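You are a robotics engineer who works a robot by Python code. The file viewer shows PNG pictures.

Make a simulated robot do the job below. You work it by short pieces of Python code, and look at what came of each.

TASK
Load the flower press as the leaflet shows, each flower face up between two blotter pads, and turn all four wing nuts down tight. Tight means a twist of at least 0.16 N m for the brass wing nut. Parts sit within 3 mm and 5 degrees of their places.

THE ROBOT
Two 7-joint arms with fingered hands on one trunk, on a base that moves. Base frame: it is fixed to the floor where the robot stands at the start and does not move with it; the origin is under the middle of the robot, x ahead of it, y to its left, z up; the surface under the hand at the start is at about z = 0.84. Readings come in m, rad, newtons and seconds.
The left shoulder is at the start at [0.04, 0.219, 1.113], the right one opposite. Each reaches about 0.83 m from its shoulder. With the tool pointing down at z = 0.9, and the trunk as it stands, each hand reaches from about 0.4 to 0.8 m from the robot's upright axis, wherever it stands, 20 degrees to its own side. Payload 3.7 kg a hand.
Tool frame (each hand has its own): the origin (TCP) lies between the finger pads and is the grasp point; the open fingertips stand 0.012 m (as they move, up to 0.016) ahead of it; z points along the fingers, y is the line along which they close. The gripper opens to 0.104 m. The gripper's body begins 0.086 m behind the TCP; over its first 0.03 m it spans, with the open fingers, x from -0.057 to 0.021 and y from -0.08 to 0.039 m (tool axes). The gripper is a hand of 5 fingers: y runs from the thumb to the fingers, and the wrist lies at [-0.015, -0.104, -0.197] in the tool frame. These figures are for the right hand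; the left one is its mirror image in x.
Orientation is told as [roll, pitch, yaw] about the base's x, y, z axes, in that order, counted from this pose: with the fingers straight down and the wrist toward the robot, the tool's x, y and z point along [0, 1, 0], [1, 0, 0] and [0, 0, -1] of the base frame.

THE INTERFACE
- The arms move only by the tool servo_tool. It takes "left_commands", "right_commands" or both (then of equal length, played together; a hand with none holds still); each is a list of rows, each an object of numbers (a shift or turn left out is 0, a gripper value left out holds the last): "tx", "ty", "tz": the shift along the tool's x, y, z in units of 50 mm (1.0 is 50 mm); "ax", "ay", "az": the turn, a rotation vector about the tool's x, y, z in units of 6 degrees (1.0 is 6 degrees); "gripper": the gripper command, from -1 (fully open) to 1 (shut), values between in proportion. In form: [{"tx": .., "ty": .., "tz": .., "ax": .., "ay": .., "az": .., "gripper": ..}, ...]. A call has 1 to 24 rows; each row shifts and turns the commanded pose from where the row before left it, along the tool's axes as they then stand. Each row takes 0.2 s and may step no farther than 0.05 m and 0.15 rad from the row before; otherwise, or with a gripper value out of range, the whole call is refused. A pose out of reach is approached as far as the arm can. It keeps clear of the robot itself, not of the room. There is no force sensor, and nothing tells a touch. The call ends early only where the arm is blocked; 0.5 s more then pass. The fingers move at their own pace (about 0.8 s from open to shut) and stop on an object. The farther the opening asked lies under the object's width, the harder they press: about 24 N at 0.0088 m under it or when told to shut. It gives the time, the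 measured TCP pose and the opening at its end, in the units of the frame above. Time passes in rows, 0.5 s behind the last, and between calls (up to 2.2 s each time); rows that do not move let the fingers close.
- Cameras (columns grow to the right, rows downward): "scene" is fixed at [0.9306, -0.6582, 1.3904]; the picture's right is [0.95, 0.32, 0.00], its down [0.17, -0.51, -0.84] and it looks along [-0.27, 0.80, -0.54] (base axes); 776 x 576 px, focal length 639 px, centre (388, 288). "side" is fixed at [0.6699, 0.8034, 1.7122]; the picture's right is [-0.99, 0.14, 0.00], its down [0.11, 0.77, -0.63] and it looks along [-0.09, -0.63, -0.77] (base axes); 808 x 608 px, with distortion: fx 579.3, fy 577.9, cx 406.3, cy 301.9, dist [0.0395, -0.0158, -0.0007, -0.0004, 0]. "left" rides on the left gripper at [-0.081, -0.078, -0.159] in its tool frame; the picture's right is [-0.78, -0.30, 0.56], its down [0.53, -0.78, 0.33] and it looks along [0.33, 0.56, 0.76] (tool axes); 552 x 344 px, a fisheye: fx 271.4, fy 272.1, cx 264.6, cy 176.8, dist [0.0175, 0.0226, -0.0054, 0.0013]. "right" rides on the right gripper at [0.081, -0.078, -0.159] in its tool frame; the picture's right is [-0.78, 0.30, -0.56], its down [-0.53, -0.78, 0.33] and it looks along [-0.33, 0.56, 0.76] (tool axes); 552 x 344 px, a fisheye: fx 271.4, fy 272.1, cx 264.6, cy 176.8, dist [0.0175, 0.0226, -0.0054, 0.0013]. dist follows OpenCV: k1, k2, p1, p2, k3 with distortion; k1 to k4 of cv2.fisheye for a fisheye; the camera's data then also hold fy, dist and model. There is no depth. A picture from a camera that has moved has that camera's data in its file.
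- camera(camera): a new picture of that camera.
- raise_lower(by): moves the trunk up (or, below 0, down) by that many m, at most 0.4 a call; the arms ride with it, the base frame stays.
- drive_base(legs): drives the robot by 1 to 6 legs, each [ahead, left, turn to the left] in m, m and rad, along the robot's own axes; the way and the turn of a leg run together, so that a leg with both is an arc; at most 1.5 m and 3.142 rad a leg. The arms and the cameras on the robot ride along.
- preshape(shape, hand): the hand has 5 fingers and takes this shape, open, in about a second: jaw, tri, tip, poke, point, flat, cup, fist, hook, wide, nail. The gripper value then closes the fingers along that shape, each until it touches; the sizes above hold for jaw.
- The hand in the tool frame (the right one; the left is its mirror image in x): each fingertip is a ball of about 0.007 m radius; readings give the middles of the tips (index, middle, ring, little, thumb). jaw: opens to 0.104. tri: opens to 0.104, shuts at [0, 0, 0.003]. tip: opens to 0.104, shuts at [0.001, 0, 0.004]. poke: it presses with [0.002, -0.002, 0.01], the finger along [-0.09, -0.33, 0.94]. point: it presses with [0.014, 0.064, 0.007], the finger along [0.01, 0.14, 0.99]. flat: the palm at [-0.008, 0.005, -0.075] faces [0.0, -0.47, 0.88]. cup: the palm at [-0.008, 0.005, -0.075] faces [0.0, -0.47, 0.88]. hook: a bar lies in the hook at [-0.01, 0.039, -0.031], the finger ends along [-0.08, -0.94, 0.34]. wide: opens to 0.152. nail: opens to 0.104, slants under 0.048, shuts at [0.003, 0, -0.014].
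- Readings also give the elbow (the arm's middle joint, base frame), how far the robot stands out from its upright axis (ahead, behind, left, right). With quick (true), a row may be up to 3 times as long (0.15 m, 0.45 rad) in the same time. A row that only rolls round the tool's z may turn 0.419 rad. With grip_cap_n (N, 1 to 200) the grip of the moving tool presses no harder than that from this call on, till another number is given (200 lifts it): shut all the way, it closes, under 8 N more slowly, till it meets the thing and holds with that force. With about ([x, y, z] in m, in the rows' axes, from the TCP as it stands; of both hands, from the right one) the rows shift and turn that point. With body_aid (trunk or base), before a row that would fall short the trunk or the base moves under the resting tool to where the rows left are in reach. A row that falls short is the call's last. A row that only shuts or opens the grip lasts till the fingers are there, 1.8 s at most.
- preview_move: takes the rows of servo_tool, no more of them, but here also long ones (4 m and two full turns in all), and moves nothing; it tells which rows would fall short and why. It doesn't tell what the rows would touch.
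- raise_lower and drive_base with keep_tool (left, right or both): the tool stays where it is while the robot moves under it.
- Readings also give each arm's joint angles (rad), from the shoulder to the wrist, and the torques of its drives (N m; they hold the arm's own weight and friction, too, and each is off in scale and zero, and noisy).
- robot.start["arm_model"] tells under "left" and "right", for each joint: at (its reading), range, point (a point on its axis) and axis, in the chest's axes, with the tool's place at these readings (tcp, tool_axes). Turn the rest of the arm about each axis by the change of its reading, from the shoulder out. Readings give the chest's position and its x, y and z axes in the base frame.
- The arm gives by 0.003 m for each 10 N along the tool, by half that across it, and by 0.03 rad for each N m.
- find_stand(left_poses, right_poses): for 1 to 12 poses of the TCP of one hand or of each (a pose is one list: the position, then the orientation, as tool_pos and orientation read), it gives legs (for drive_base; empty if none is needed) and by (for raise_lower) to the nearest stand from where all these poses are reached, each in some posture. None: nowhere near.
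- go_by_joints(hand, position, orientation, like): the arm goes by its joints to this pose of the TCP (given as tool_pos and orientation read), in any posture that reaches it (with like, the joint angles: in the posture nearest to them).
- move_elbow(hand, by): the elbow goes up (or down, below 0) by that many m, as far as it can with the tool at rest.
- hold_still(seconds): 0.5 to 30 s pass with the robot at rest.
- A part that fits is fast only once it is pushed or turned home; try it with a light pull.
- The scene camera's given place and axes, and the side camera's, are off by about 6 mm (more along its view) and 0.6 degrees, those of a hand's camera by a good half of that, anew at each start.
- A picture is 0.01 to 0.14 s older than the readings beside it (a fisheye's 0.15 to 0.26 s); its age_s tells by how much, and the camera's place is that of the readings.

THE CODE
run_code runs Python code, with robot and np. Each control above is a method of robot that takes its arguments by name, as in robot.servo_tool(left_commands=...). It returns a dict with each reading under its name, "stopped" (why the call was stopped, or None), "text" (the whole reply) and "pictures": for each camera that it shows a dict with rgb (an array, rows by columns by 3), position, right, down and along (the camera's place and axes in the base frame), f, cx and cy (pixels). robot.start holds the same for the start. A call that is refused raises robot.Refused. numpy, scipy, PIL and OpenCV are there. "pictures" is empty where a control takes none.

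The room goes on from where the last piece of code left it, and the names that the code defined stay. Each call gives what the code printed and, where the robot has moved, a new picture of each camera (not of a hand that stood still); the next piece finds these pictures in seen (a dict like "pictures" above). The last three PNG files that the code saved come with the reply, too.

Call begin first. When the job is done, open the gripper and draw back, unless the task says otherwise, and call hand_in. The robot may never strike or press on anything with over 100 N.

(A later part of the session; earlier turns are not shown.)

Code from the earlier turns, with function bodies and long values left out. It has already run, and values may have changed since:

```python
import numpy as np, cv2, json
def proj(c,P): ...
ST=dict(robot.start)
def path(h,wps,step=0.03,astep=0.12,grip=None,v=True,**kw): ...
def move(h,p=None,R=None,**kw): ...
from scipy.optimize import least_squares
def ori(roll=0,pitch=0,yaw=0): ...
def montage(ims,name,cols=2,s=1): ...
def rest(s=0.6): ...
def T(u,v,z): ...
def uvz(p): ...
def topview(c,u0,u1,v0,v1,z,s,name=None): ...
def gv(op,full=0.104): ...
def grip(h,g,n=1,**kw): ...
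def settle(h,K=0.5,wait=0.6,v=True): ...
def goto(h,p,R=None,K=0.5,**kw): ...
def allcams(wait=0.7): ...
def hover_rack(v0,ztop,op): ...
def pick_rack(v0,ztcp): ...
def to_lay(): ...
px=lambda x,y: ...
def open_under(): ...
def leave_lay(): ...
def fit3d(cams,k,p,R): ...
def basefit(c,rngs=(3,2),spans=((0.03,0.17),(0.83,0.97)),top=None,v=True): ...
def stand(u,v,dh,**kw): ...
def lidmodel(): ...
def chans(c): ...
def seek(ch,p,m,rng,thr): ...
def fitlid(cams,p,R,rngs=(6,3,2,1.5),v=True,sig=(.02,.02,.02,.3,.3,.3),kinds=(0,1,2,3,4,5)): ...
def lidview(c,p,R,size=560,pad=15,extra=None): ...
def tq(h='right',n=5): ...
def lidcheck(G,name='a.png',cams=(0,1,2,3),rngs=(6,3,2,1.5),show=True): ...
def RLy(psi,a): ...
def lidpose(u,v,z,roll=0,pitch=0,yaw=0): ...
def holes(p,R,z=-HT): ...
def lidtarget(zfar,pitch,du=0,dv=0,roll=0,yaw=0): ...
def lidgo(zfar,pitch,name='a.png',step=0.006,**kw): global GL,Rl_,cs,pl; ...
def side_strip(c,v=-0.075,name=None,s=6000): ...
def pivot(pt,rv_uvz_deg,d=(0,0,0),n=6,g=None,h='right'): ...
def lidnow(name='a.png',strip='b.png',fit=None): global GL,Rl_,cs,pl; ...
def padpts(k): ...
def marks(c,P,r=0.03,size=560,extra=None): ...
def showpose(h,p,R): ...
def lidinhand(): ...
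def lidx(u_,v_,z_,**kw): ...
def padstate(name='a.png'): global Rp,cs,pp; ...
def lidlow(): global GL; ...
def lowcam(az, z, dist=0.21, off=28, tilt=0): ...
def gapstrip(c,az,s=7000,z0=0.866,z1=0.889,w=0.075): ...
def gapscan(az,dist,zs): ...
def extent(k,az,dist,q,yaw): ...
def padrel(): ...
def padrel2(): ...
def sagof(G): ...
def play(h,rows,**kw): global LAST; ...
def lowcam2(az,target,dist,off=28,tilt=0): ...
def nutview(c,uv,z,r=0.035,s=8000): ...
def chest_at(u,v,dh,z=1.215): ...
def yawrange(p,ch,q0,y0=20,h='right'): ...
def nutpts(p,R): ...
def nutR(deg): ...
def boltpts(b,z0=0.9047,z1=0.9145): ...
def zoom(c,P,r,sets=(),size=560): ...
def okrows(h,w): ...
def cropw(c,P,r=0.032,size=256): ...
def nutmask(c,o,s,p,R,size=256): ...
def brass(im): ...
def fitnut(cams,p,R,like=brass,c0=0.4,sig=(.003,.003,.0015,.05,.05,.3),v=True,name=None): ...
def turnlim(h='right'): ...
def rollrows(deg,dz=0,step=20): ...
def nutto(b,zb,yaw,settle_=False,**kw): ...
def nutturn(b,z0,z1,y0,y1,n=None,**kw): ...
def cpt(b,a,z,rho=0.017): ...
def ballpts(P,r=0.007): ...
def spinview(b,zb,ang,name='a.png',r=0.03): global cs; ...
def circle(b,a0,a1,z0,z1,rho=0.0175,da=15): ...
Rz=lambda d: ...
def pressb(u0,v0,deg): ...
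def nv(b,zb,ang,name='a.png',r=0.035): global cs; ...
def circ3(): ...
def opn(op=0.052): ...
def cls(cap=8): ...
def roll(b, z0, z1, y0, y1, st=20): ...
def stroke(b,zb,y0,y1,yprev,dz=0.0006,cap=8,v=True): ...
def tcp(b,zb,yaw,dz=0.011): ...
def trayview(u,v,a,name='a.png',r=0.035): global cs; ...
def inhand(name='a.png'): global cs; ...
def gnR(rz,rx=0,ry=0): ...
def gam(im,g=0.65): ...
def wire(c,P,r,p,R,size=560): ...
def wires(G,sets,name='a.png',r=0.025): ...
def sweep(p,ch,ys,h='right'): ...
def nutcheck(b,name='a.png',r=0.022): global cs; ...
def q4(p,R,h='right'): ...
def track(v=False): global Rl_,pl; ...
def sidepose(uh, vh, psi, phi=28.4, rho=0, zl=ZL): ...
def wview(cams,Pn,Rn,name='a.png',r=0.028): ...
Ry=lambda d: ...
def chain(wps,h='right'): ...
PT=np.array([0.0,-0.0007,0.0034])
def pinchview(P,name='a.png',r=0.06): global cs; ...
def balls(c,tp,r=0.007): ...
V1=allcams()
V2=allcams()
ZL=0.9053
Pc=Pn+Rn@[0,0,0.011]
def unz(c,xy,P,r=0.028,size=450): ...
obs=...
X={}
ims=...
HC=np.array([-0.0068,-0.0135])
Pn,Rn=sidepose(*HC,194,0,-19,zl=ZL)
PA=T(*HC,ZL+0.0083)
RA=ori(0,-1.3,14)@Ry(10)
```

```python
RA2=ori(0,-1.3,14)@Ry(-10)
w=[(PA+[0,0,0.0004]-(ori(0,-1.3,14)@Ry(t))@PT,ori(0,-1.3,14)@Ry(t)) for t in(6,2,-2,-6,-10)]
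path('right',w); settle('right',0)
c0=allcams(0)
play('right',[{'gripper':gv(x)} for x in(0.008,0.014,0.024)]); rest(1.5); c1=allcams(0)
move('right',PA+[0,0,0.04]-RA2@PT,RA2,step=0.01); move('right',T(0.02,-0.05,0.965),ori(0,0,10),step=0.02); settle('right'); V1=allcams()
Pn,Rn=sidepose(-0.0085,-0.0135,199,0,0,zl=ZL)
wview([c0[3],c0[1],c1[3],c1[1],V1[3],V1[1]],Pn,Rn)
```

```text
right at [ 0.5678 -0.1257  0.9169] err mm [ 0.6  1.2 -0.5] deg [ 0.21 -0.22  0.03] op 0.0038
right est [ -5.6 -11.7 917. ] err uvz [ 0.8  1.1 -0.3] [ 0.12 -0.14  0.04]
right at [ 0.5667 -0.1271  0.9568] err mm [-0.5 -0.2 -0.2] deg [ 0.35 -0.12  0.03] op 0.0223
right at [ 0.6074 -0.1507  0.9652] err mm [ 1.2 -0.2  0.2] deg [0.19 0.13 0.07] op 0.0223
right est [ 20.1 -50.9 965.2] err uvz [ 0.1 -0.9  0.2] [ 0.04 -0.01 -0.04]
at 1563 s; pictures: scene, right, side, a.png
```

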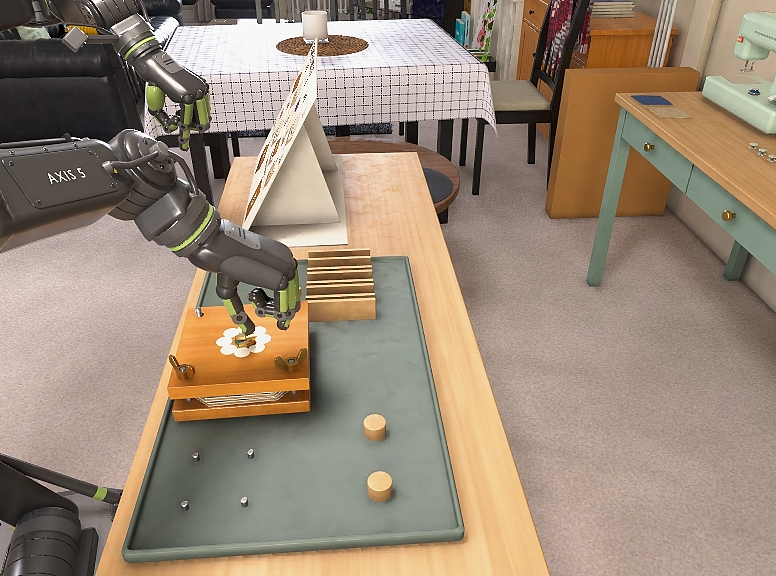

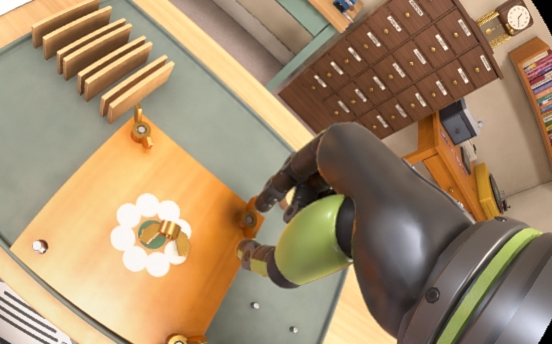

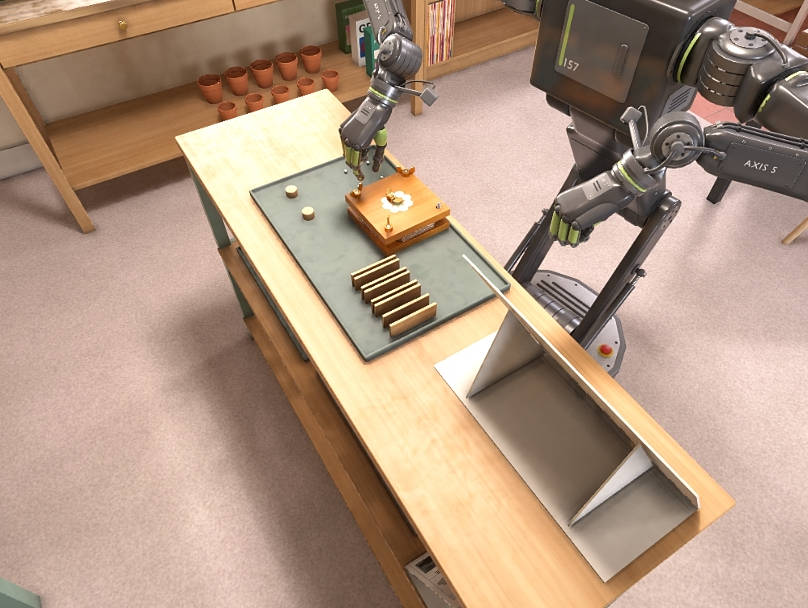

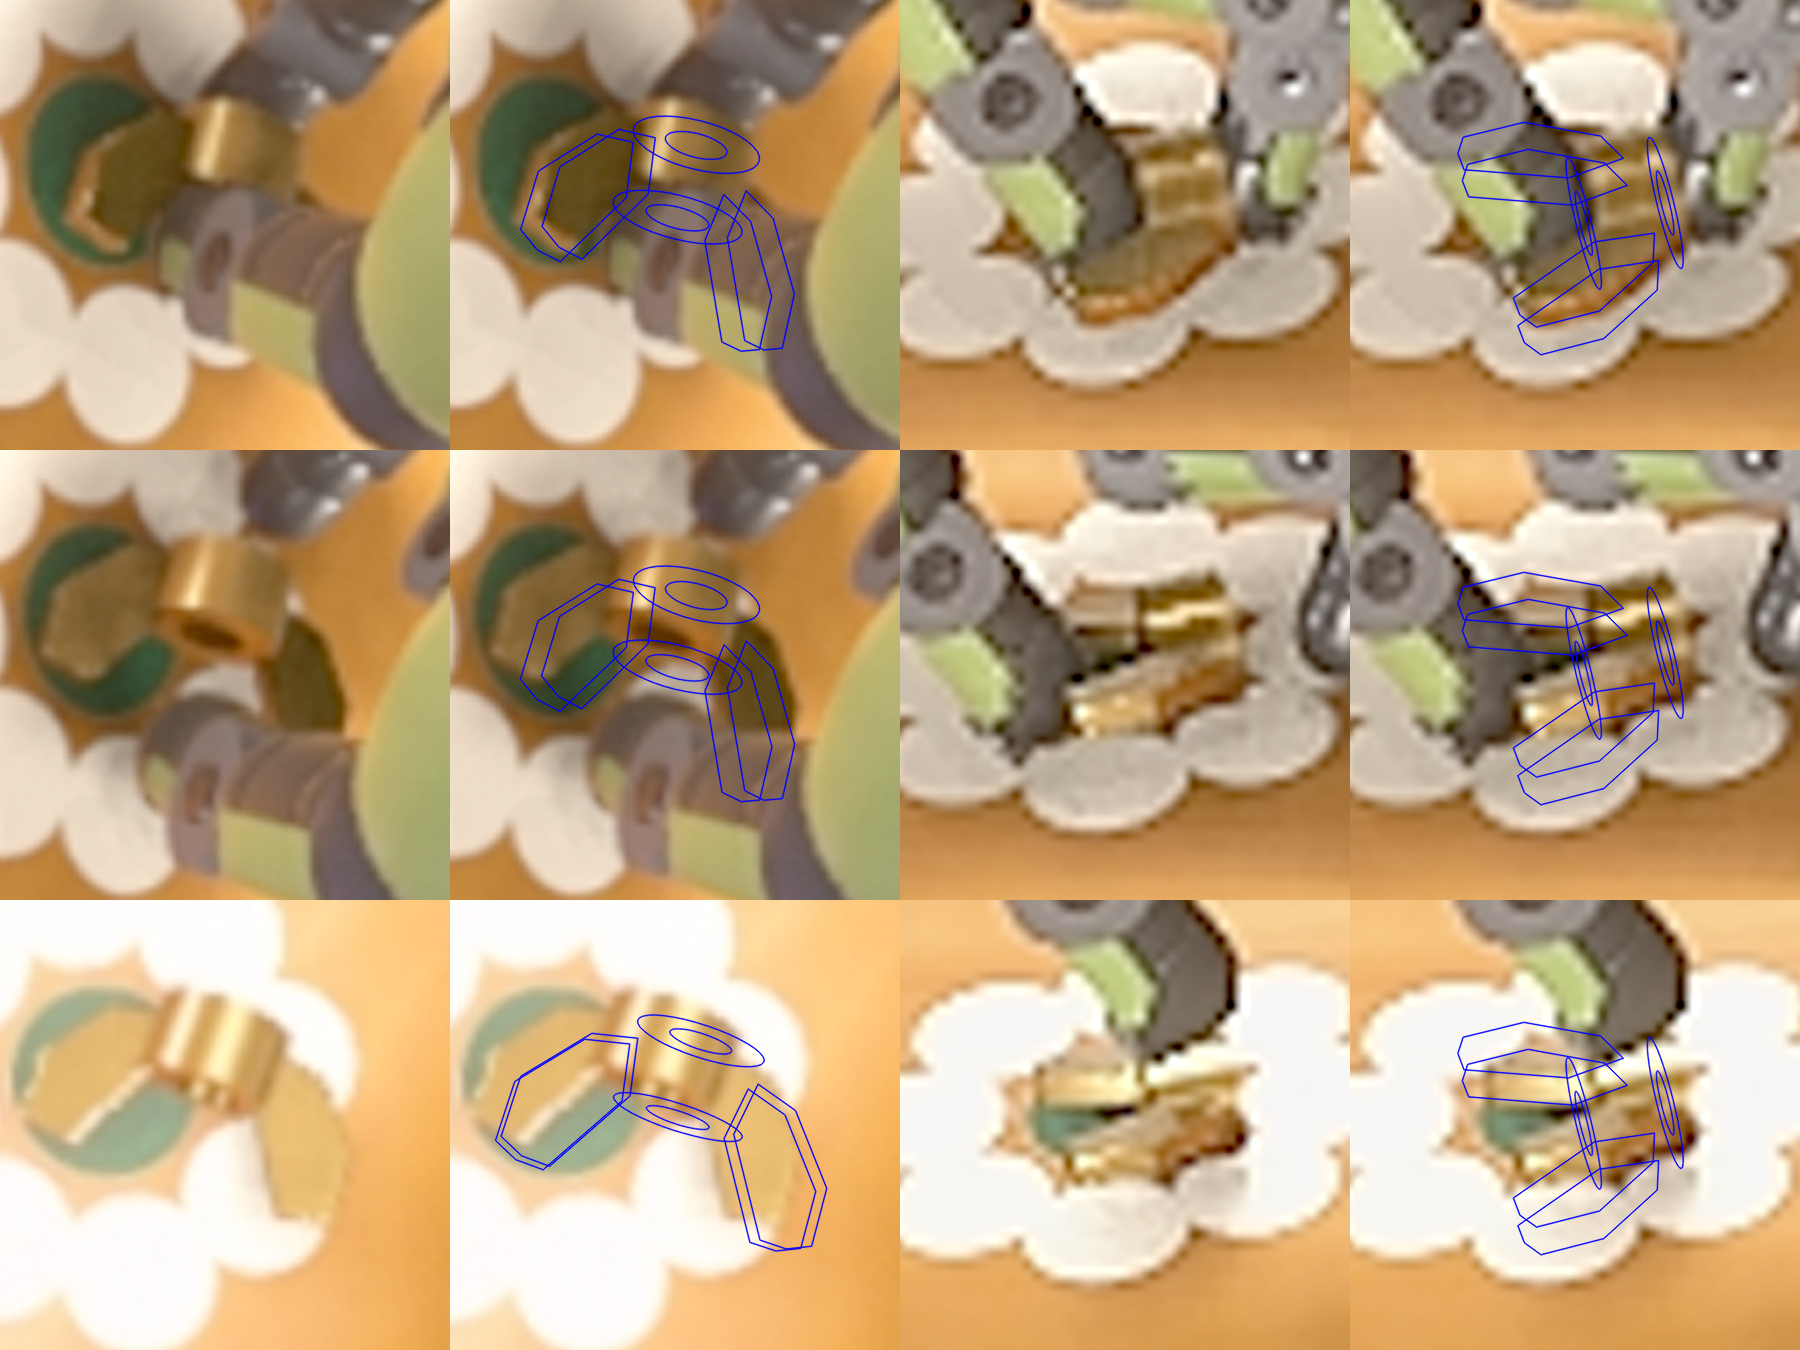

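```python
move('right',T(0.075,0.02,0.965),ori(0,0,50),step=0.02); settle('right'); V2=allcams()
move('right',T(0.15,0.07,0.955),ori(0,0,0),step=0.02); settle('right'); V3=allcams()
montage([topview(c,0.04,0.18,0.08,0.22,0.880,4000) for c in(V3[3],V2[3],V3[2],V2[1])],'b.png')
Pn,Rn=sidepose(-0.0066,-0.0108,197,0,17,zl=ZL)
wview([V1[3],V2[3],V2[1],V3[1]],Pn,Rn)
```

```text
right at [ 0.6275 -0.0633  0.9651] err mm [-1.2  1.1  0.1] deg [-0.02 -0.05  0.07] op 0.0223
right est [ 74.5  20.2 964.2] err uvz [-0.5  0.2 -0.8] [ 0.05 -0.02 -0.11]
right at [0.677  0.0143 0.9567] err mm [-0.6  2.9  1.7] deg [ 0.3  -0.25  0.22] op 0.0223
right est [150.4  72.6 955.9] err uvz [0.4 2.6 0.9] [ 0.13 -0.36  0.19]
at 1570 s; pictures: scene, right, side, b.png, a.png
```

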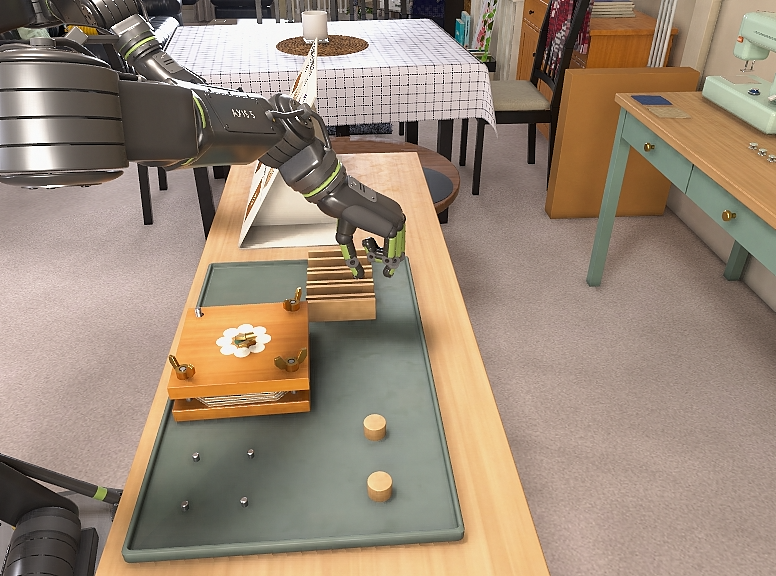

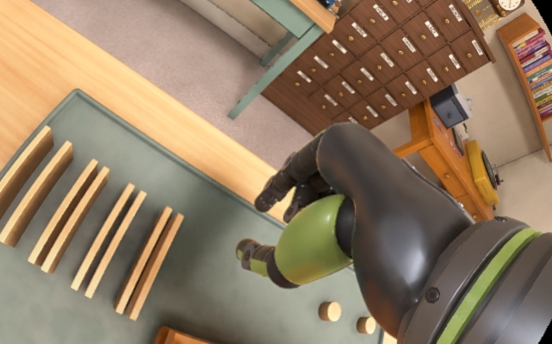

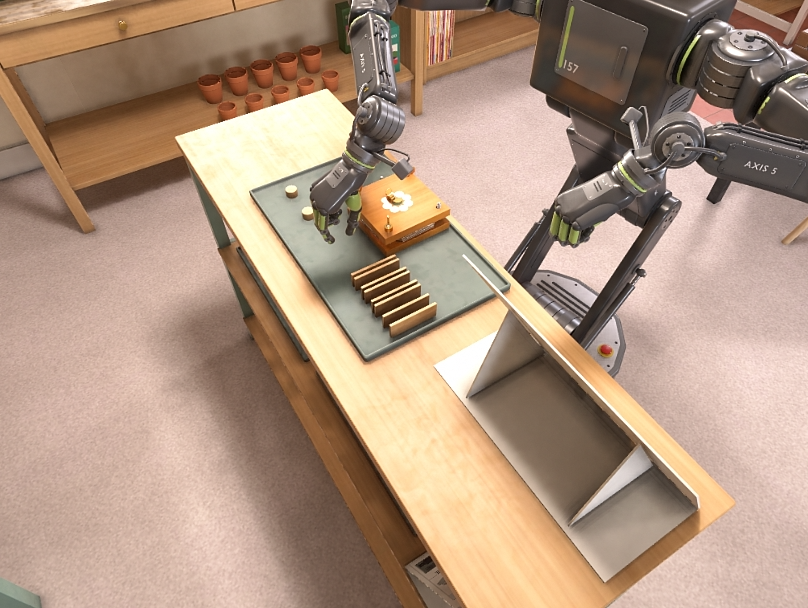

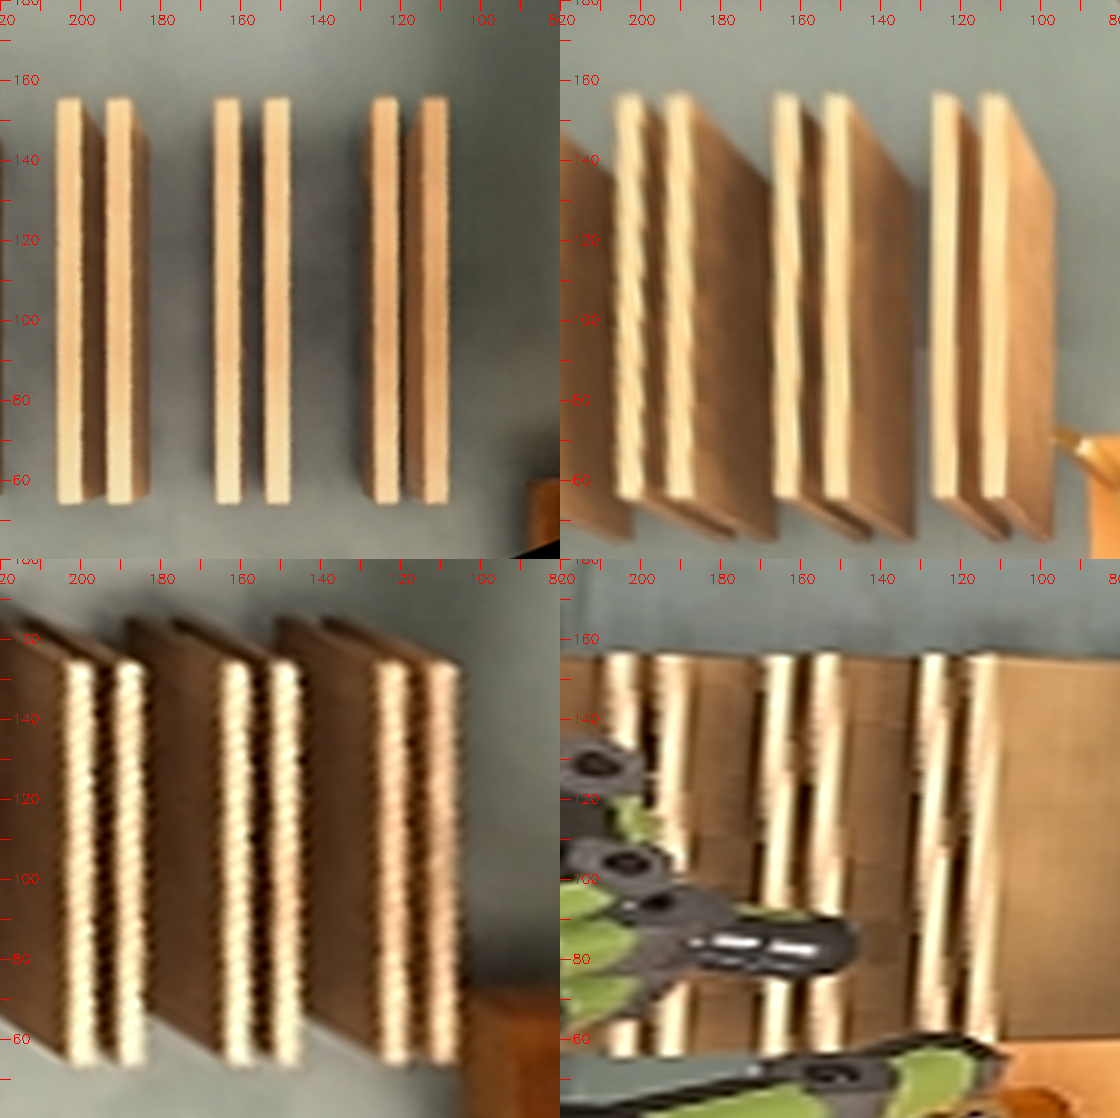

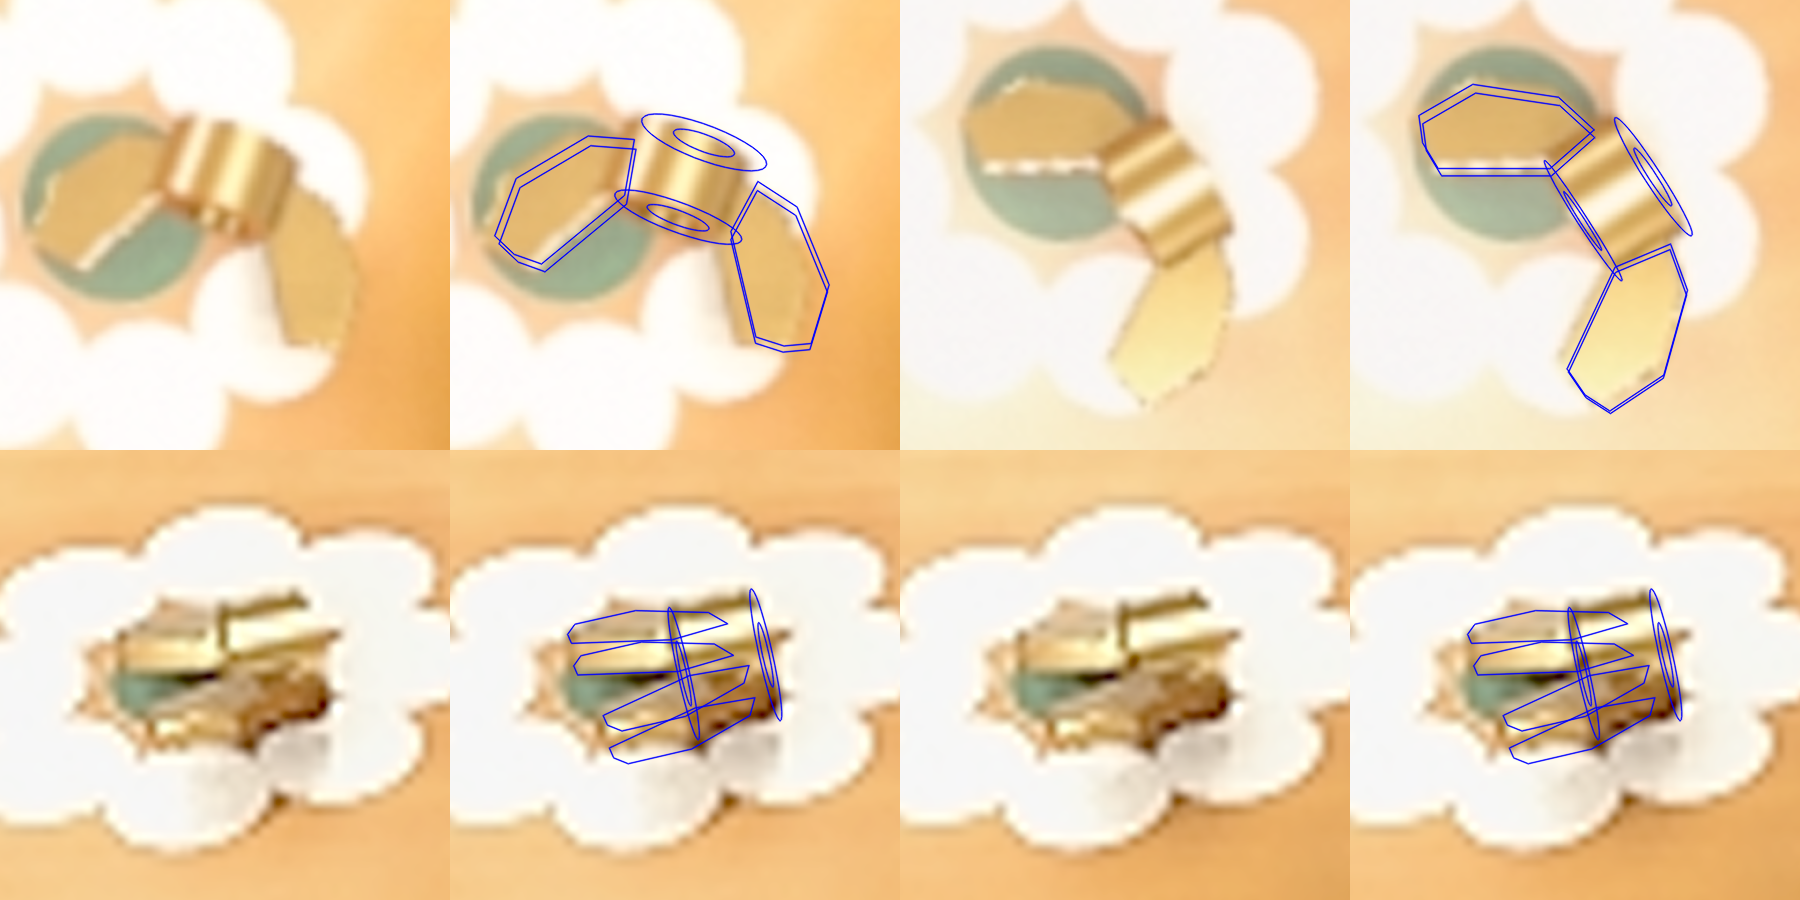

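```python
HC=np.array([-0.0072,-0.0101]); Pn,Rn=sidepose(*HC,196,0,20,zl=ZL)
PA=T(*HC,ZL+0.0083); RA=ori(0,-1.3,15)@Ry(-10)
move('right',PA+[0,0,0.045]-RA@PT,RA,step=0.02); settle('right',0.6); goto('right',PA+[0,0,0.018]-RA@PT,RA,step=0.01); goto('right',PA+[0,0,0.002]-RA@PT,RA,step=0.005)
move('right',PA+[0,0,0.0005]-RA@PT,RA,step=0.001); pinchview(PA,'b.png',r=0.04)
cls(5); rest(1.0); print(ST['right_opening'],np.array(ST['right_fingertips'])[[0,4]])
if 0.0015<ST['right_opening']<0.006:
    RA2=ori(0,-1.3,15)@Ry(10)
    move('right',PA+[0,0,0.006]-RA@PT,RA,step=0.003); move('right',PA+[0,0,0.006]-RA2@PT,RA2,astep=0.07); rest(2.0)
    cs=allcams(); pt,Rt=cs[3]['te']; tips=np.array(ST['right_fingertips'])[[0,4]]; print(ST['right_opening'],tips)
    P_,R_=sidepose(0,0,196,0,0); GA=(np.array([0.0002,-0.003+0.0053,0.0033]),Rt.T@R_)
    wires(GA,[(cs,3),(cs,1),(cs,2)],r=0.03)
```

```text
right at [ 0.5667 -0.1257  0.9622] err mm [ 1.2 -1.8  0.2] deg [-0.05 -0.07  0.06] op 0.0223
right est [ -6.4 -10.6 962.7] err uvz [ 0.3 -1.2  0.8] [-0.07 -0.01  0.09]
right est [ -7.1  -9.3 934. ] err uvz [-0.3  0.  -1. ] [ 0.01  0.   -0.  ]
right est [ -6.5  -8.8 918.7] err uvz [ 0.2  0.6 -0.3] [-0.03  0.02  0.09]
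right at [ 0.5651 -0.1257  0.917 ] err mm [-0.4 -1.8 -0.5] deg [ 0.07 -0.04  0.06] op 0.0223
tips [[12.3, -7.4, 913.4], [-26.1, -16.7, 913.5]] mid err [ 0.3 -2.  -0.1] op 0.0226
0.0005 [[ 0.0017  0.0063  0.0056]
 [ 0.0005 -0.0123  0.0031]]
at 1581 s; pictures: scene, right, side, b.png
```

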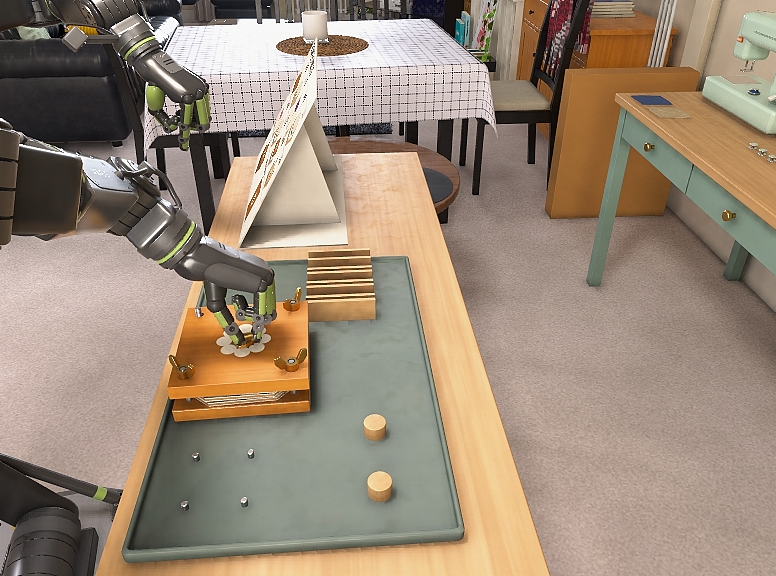

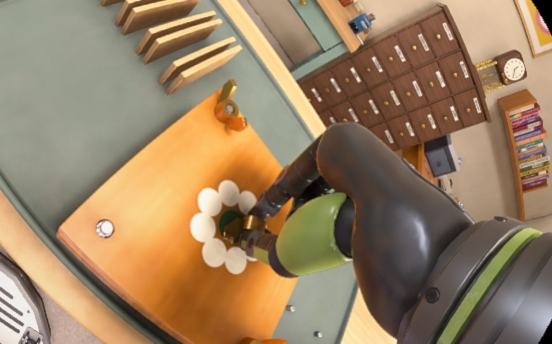

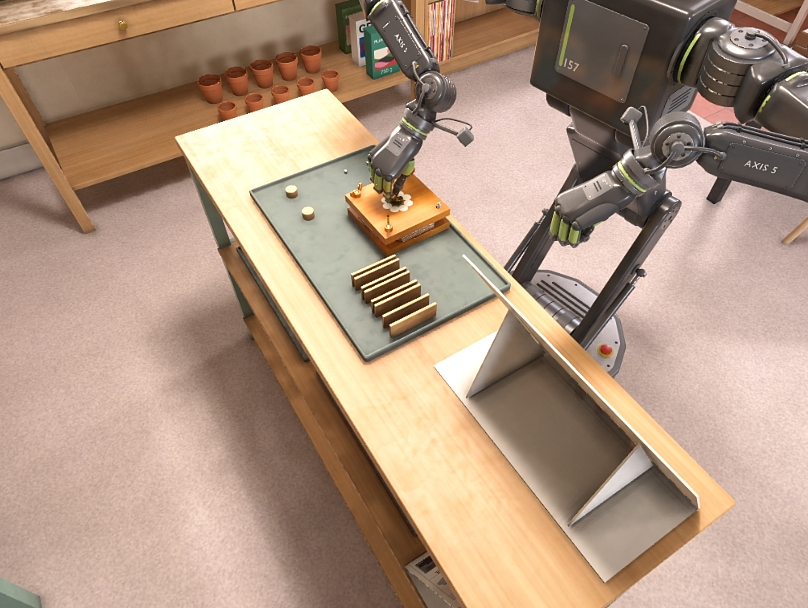

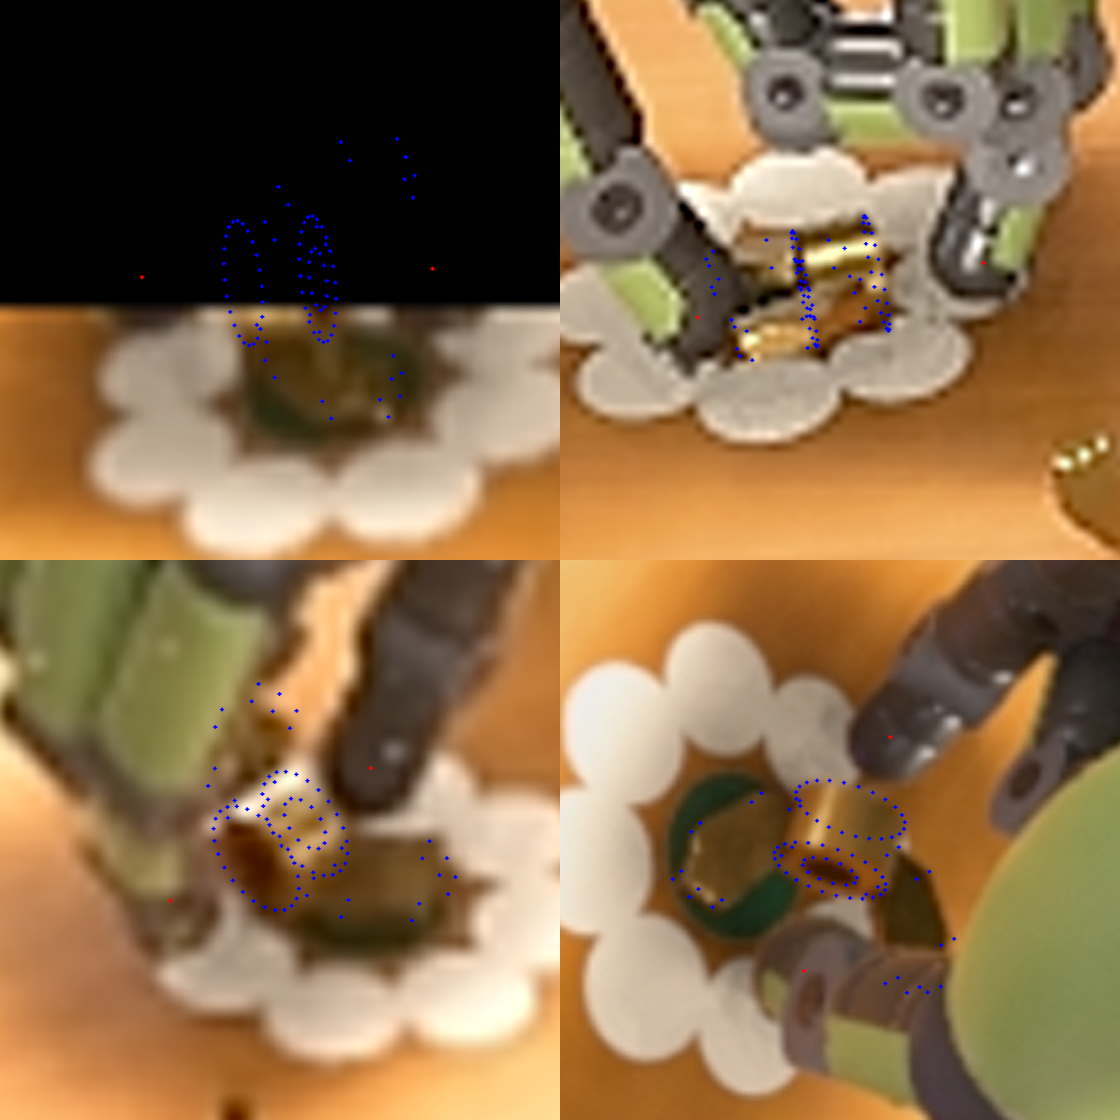

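```python
RA2=ori(0,-1.3,15)@Ry(10)
move('right',PA+[0,0,0.006]-RA@PT,RA,step=0.003); move('right',PA+[0,0,0.006]-RA2@PT,RA2,astep=0.07); rest(2.0)
cs=allcams(); pt,Rt=cs[3]['te']; tips=np.array(ST['right_fingertips'])[[0,4]]; print(ST['right_opening'],tips)
P_,R_=sidepose(0,0,198,0,0); GA=(np.array([0.0008,-0.003+0.0053,0.0040]),Rt.T@R_)
wires(GA,[(cs,3),(cs,1),(cs,2)],r=0.03)
```

```text
right at [ 0.5649 -0.125   0.9218] err mm [-0.6 -1.1 -1.2] deg [0.03 0.01 0.  ] op 0.0016
right at [ 0.5662 -0.125   0.9233] err mm [ 0.  -0.2  0.3] deg [ 0.17 -0.18  0.  ] op 0.0034
0.0028 [[ 0.0014  0.0066  0.0051]
 [ 0.0005 -0.0125  0.0031]]
at 1586 s; pictures: scene, right, side, a.png
```

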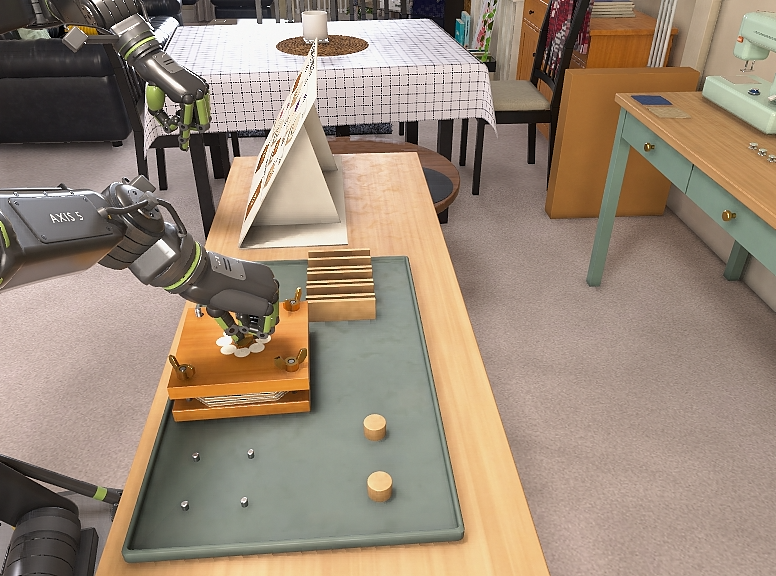

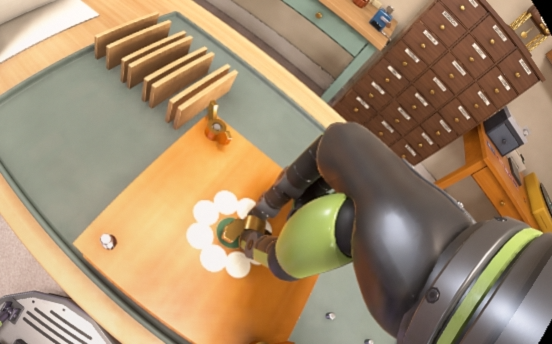

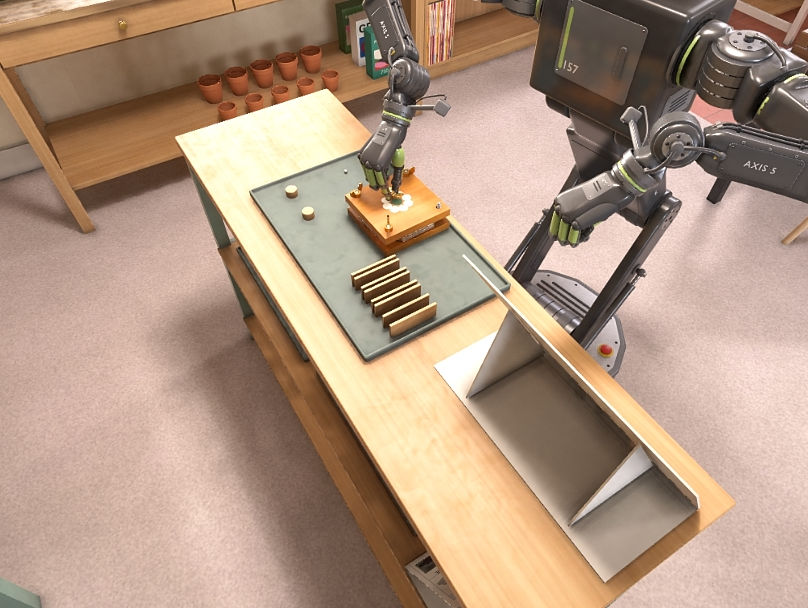

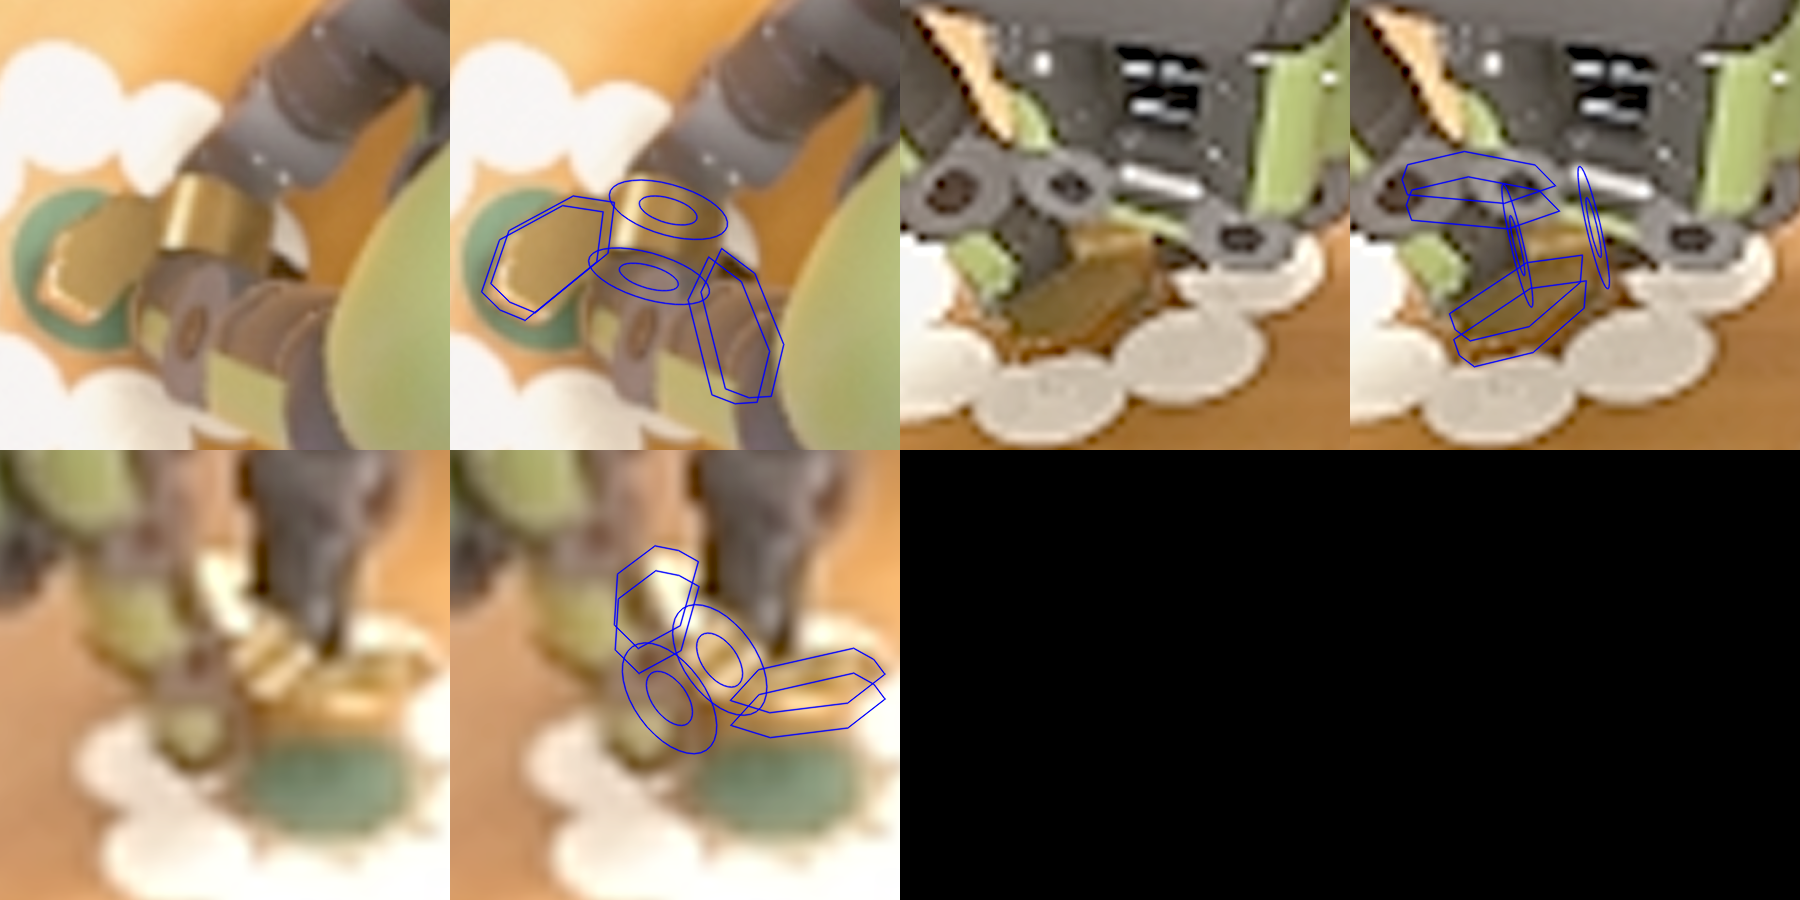

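```python
P_,R_=sidepose(0,0,200,-3,0); GA=(GA[0],Rt.T@R_); HCt=GA[0]+GA[1][:,2]*0.005
P_,Rs=sidepose(0,0,180.3,-1.5,0); RS=Rs@GA[1].T
SL=T(0.135,0.1175,0.8884)
w=[(T(-0.007,-0.01,0.945)-RA2@HCt,RA2),(T(0.09,0.0,0.945)-RS@HCt,RS),(SL+[0,0,0.035]-RS@HCt,RS),(SL-RS@HCt,RS)]
if okrows('right',w):
    path('right',w[:3],step=0.012); settle('right',0.6); goto('right',SL+[0,0,0.004]-RS@HCt,RS,step=0.008)
    cs=allcams(); pt,Rt=cs[3]['te']; print(ST['right_opening'],np.array(ST['right_fingertips'])[[0,4]],(uvz(pt+Rt@HCt)*1e3).round(1))
    def slotpts(v0=0.1175,z=0.8808): return np.array([T(u_,v0+dv,z) for u_ in np.arange(0.095,0.156,0.004) for dv in(-0.00915,-0.00315,0.00315,0.00915)])
    montage([gam(zoom(c,SL,0.035,[nutpts(pt+Rt@GA[0],Rt@GA[1]),slotpts()]),0.8) for c in cs],'a.png')
```

```text
right at [0.6486 0.0472 0.9282] err mm [ 1.  -1.6  1.3] deg [ 0.3   0.03 -0.03] op 0.0028
right est [137.4 114.3 928.2] err uvz [ 0.  -1.9  1.3] [ 0.26 -0.13 -0.01]
right est [137.5 116.6 895.1] err uvz [ 0.1  0.4 -0.8] [ 0.02  0.08 -0.02]
0.0018 [[ 0.0011  0.0068  0.0041]
 [ 0.0003 -0.0126  0.003 ]] [135.2 118.  891.6]
at 1596 s; pictures: scene, right, side, a.png
```

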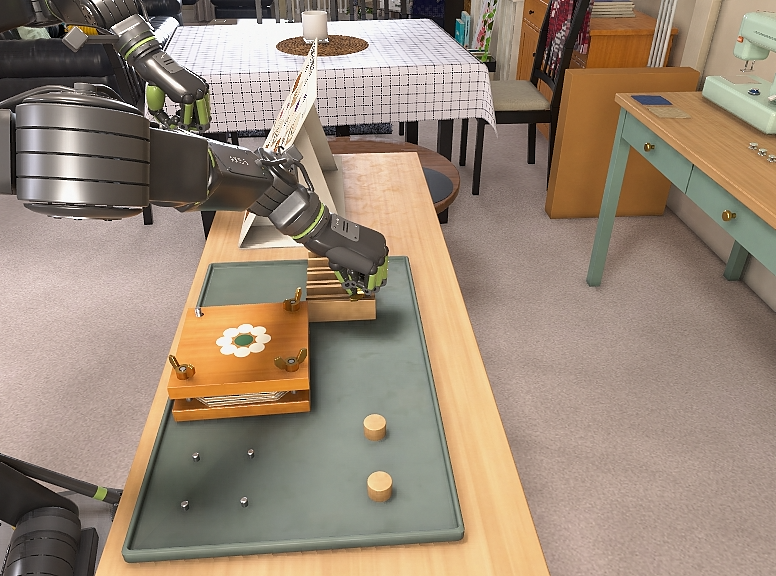

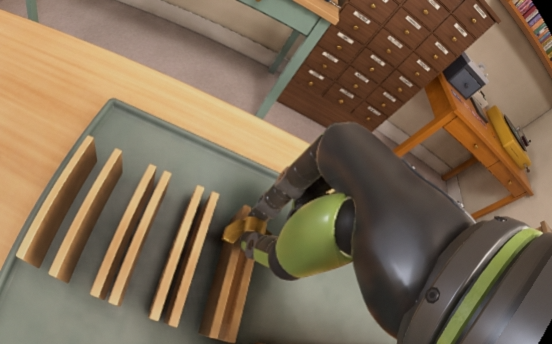

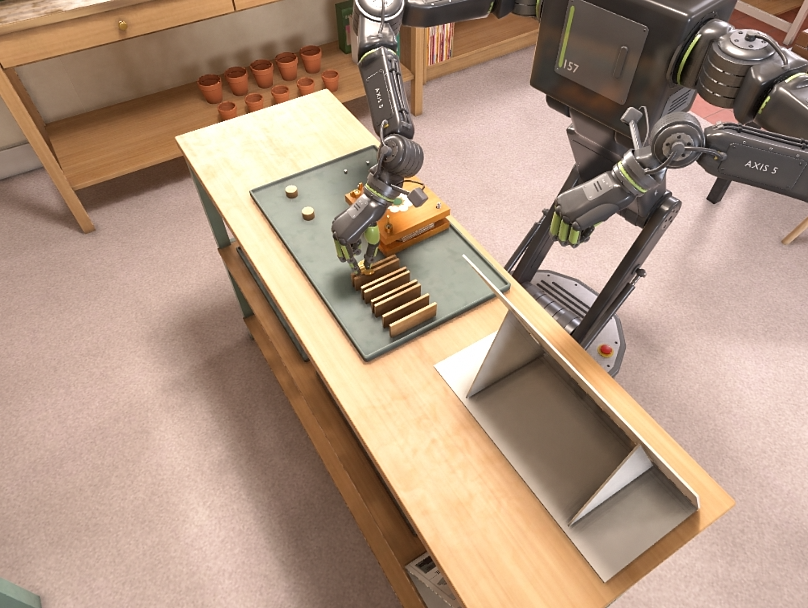

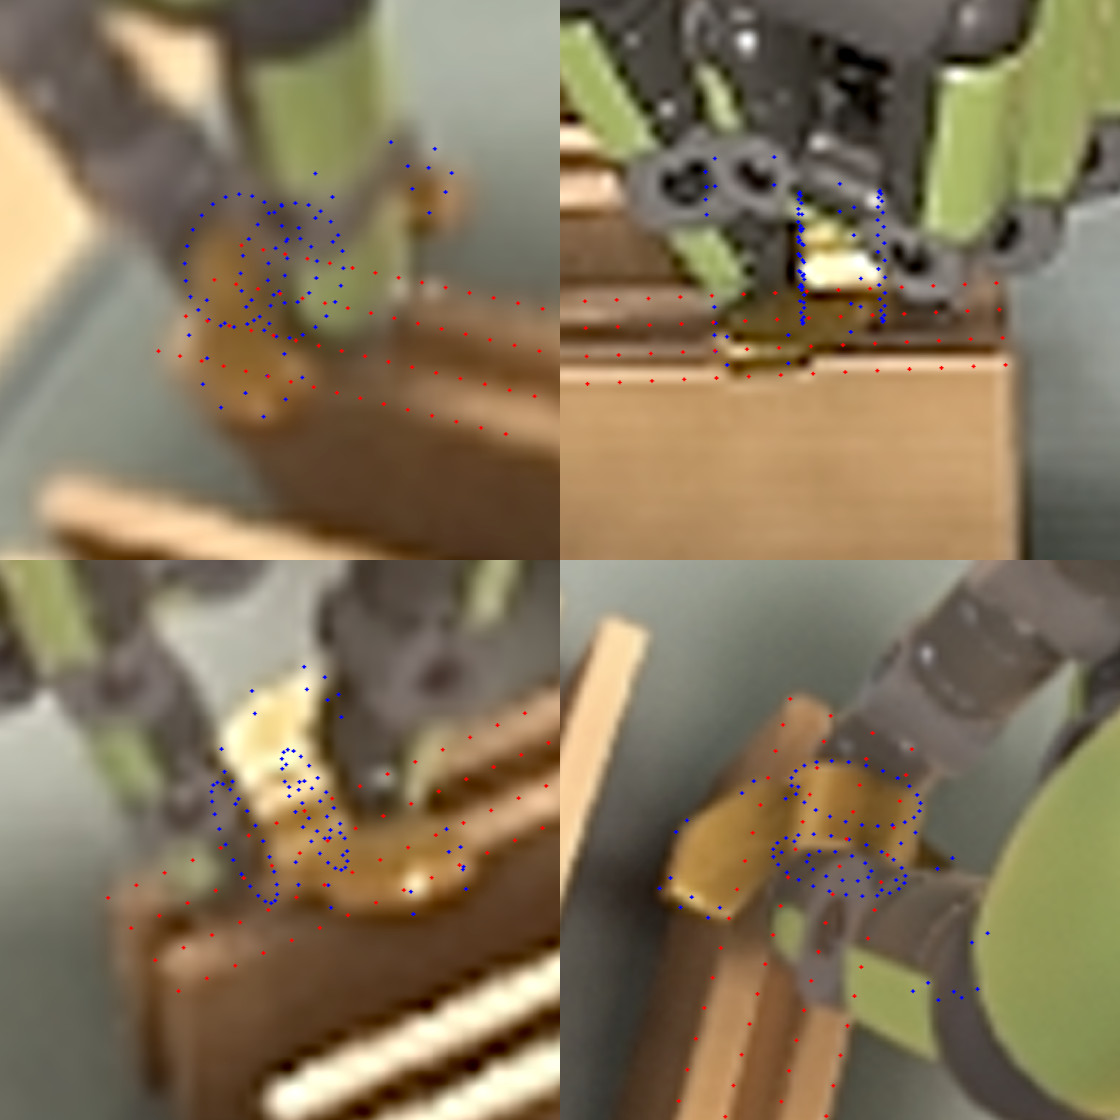

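```python
move('right',SL+[0,0,0.0005]-RS@HCt,RS,step=0.001); settle('right',0); print(ST['right_joint torques'])
play('right',[{'gripper':gv(x)} for x in(0.008,0.014,0.024)]); rest(1.0); c1=allcams(0)
move('right',SL+[0,0,0.035]-RS@HCt,RS,step=0.008); move('right',T(0.15,0.06,0.945),ori(0,0,0),step=0.02); settle('right'); V1=allcams()
Pn,Rn=sidepose(0.135,0.1175,180.3,0,0,zl=0.8808-0.00063)
wview([c1[3],c1[1],V1[3],V1[1],V1[2],V1[0]],Pn,Rn)
```

```text
right at [0.6478 0.0485 0.8949] err mm [ 0.2 -0.3  2.5] deg [0.14 0.16 0.08] op 0.0018
right est [137.6 116.6 894.9] err uvz [0.2 0.4 2.5] [0.14 0.18 0.03]
[14.89, -0.4, 3.85, -0.28, -0.21, 0.05, -0.05]
right at [0.6476 0.0489 0.9273] err mm [0.  0.1 0.4] deg [ 0.03  0.12 -0.04] op 0.0268
right at [0.682  0.0011 0.9448] err mm [ 0.5 -1.1 -0.2] deg [ 0.31  0.01 -0.13] op 0.0268
right est [150.8  59.5 945.6] err uvz [ 0.8 -0.5  0.6] [ 0.07 -0.14 -0.15]
at 1605 s; pictures: scene, right, side, a.png
```

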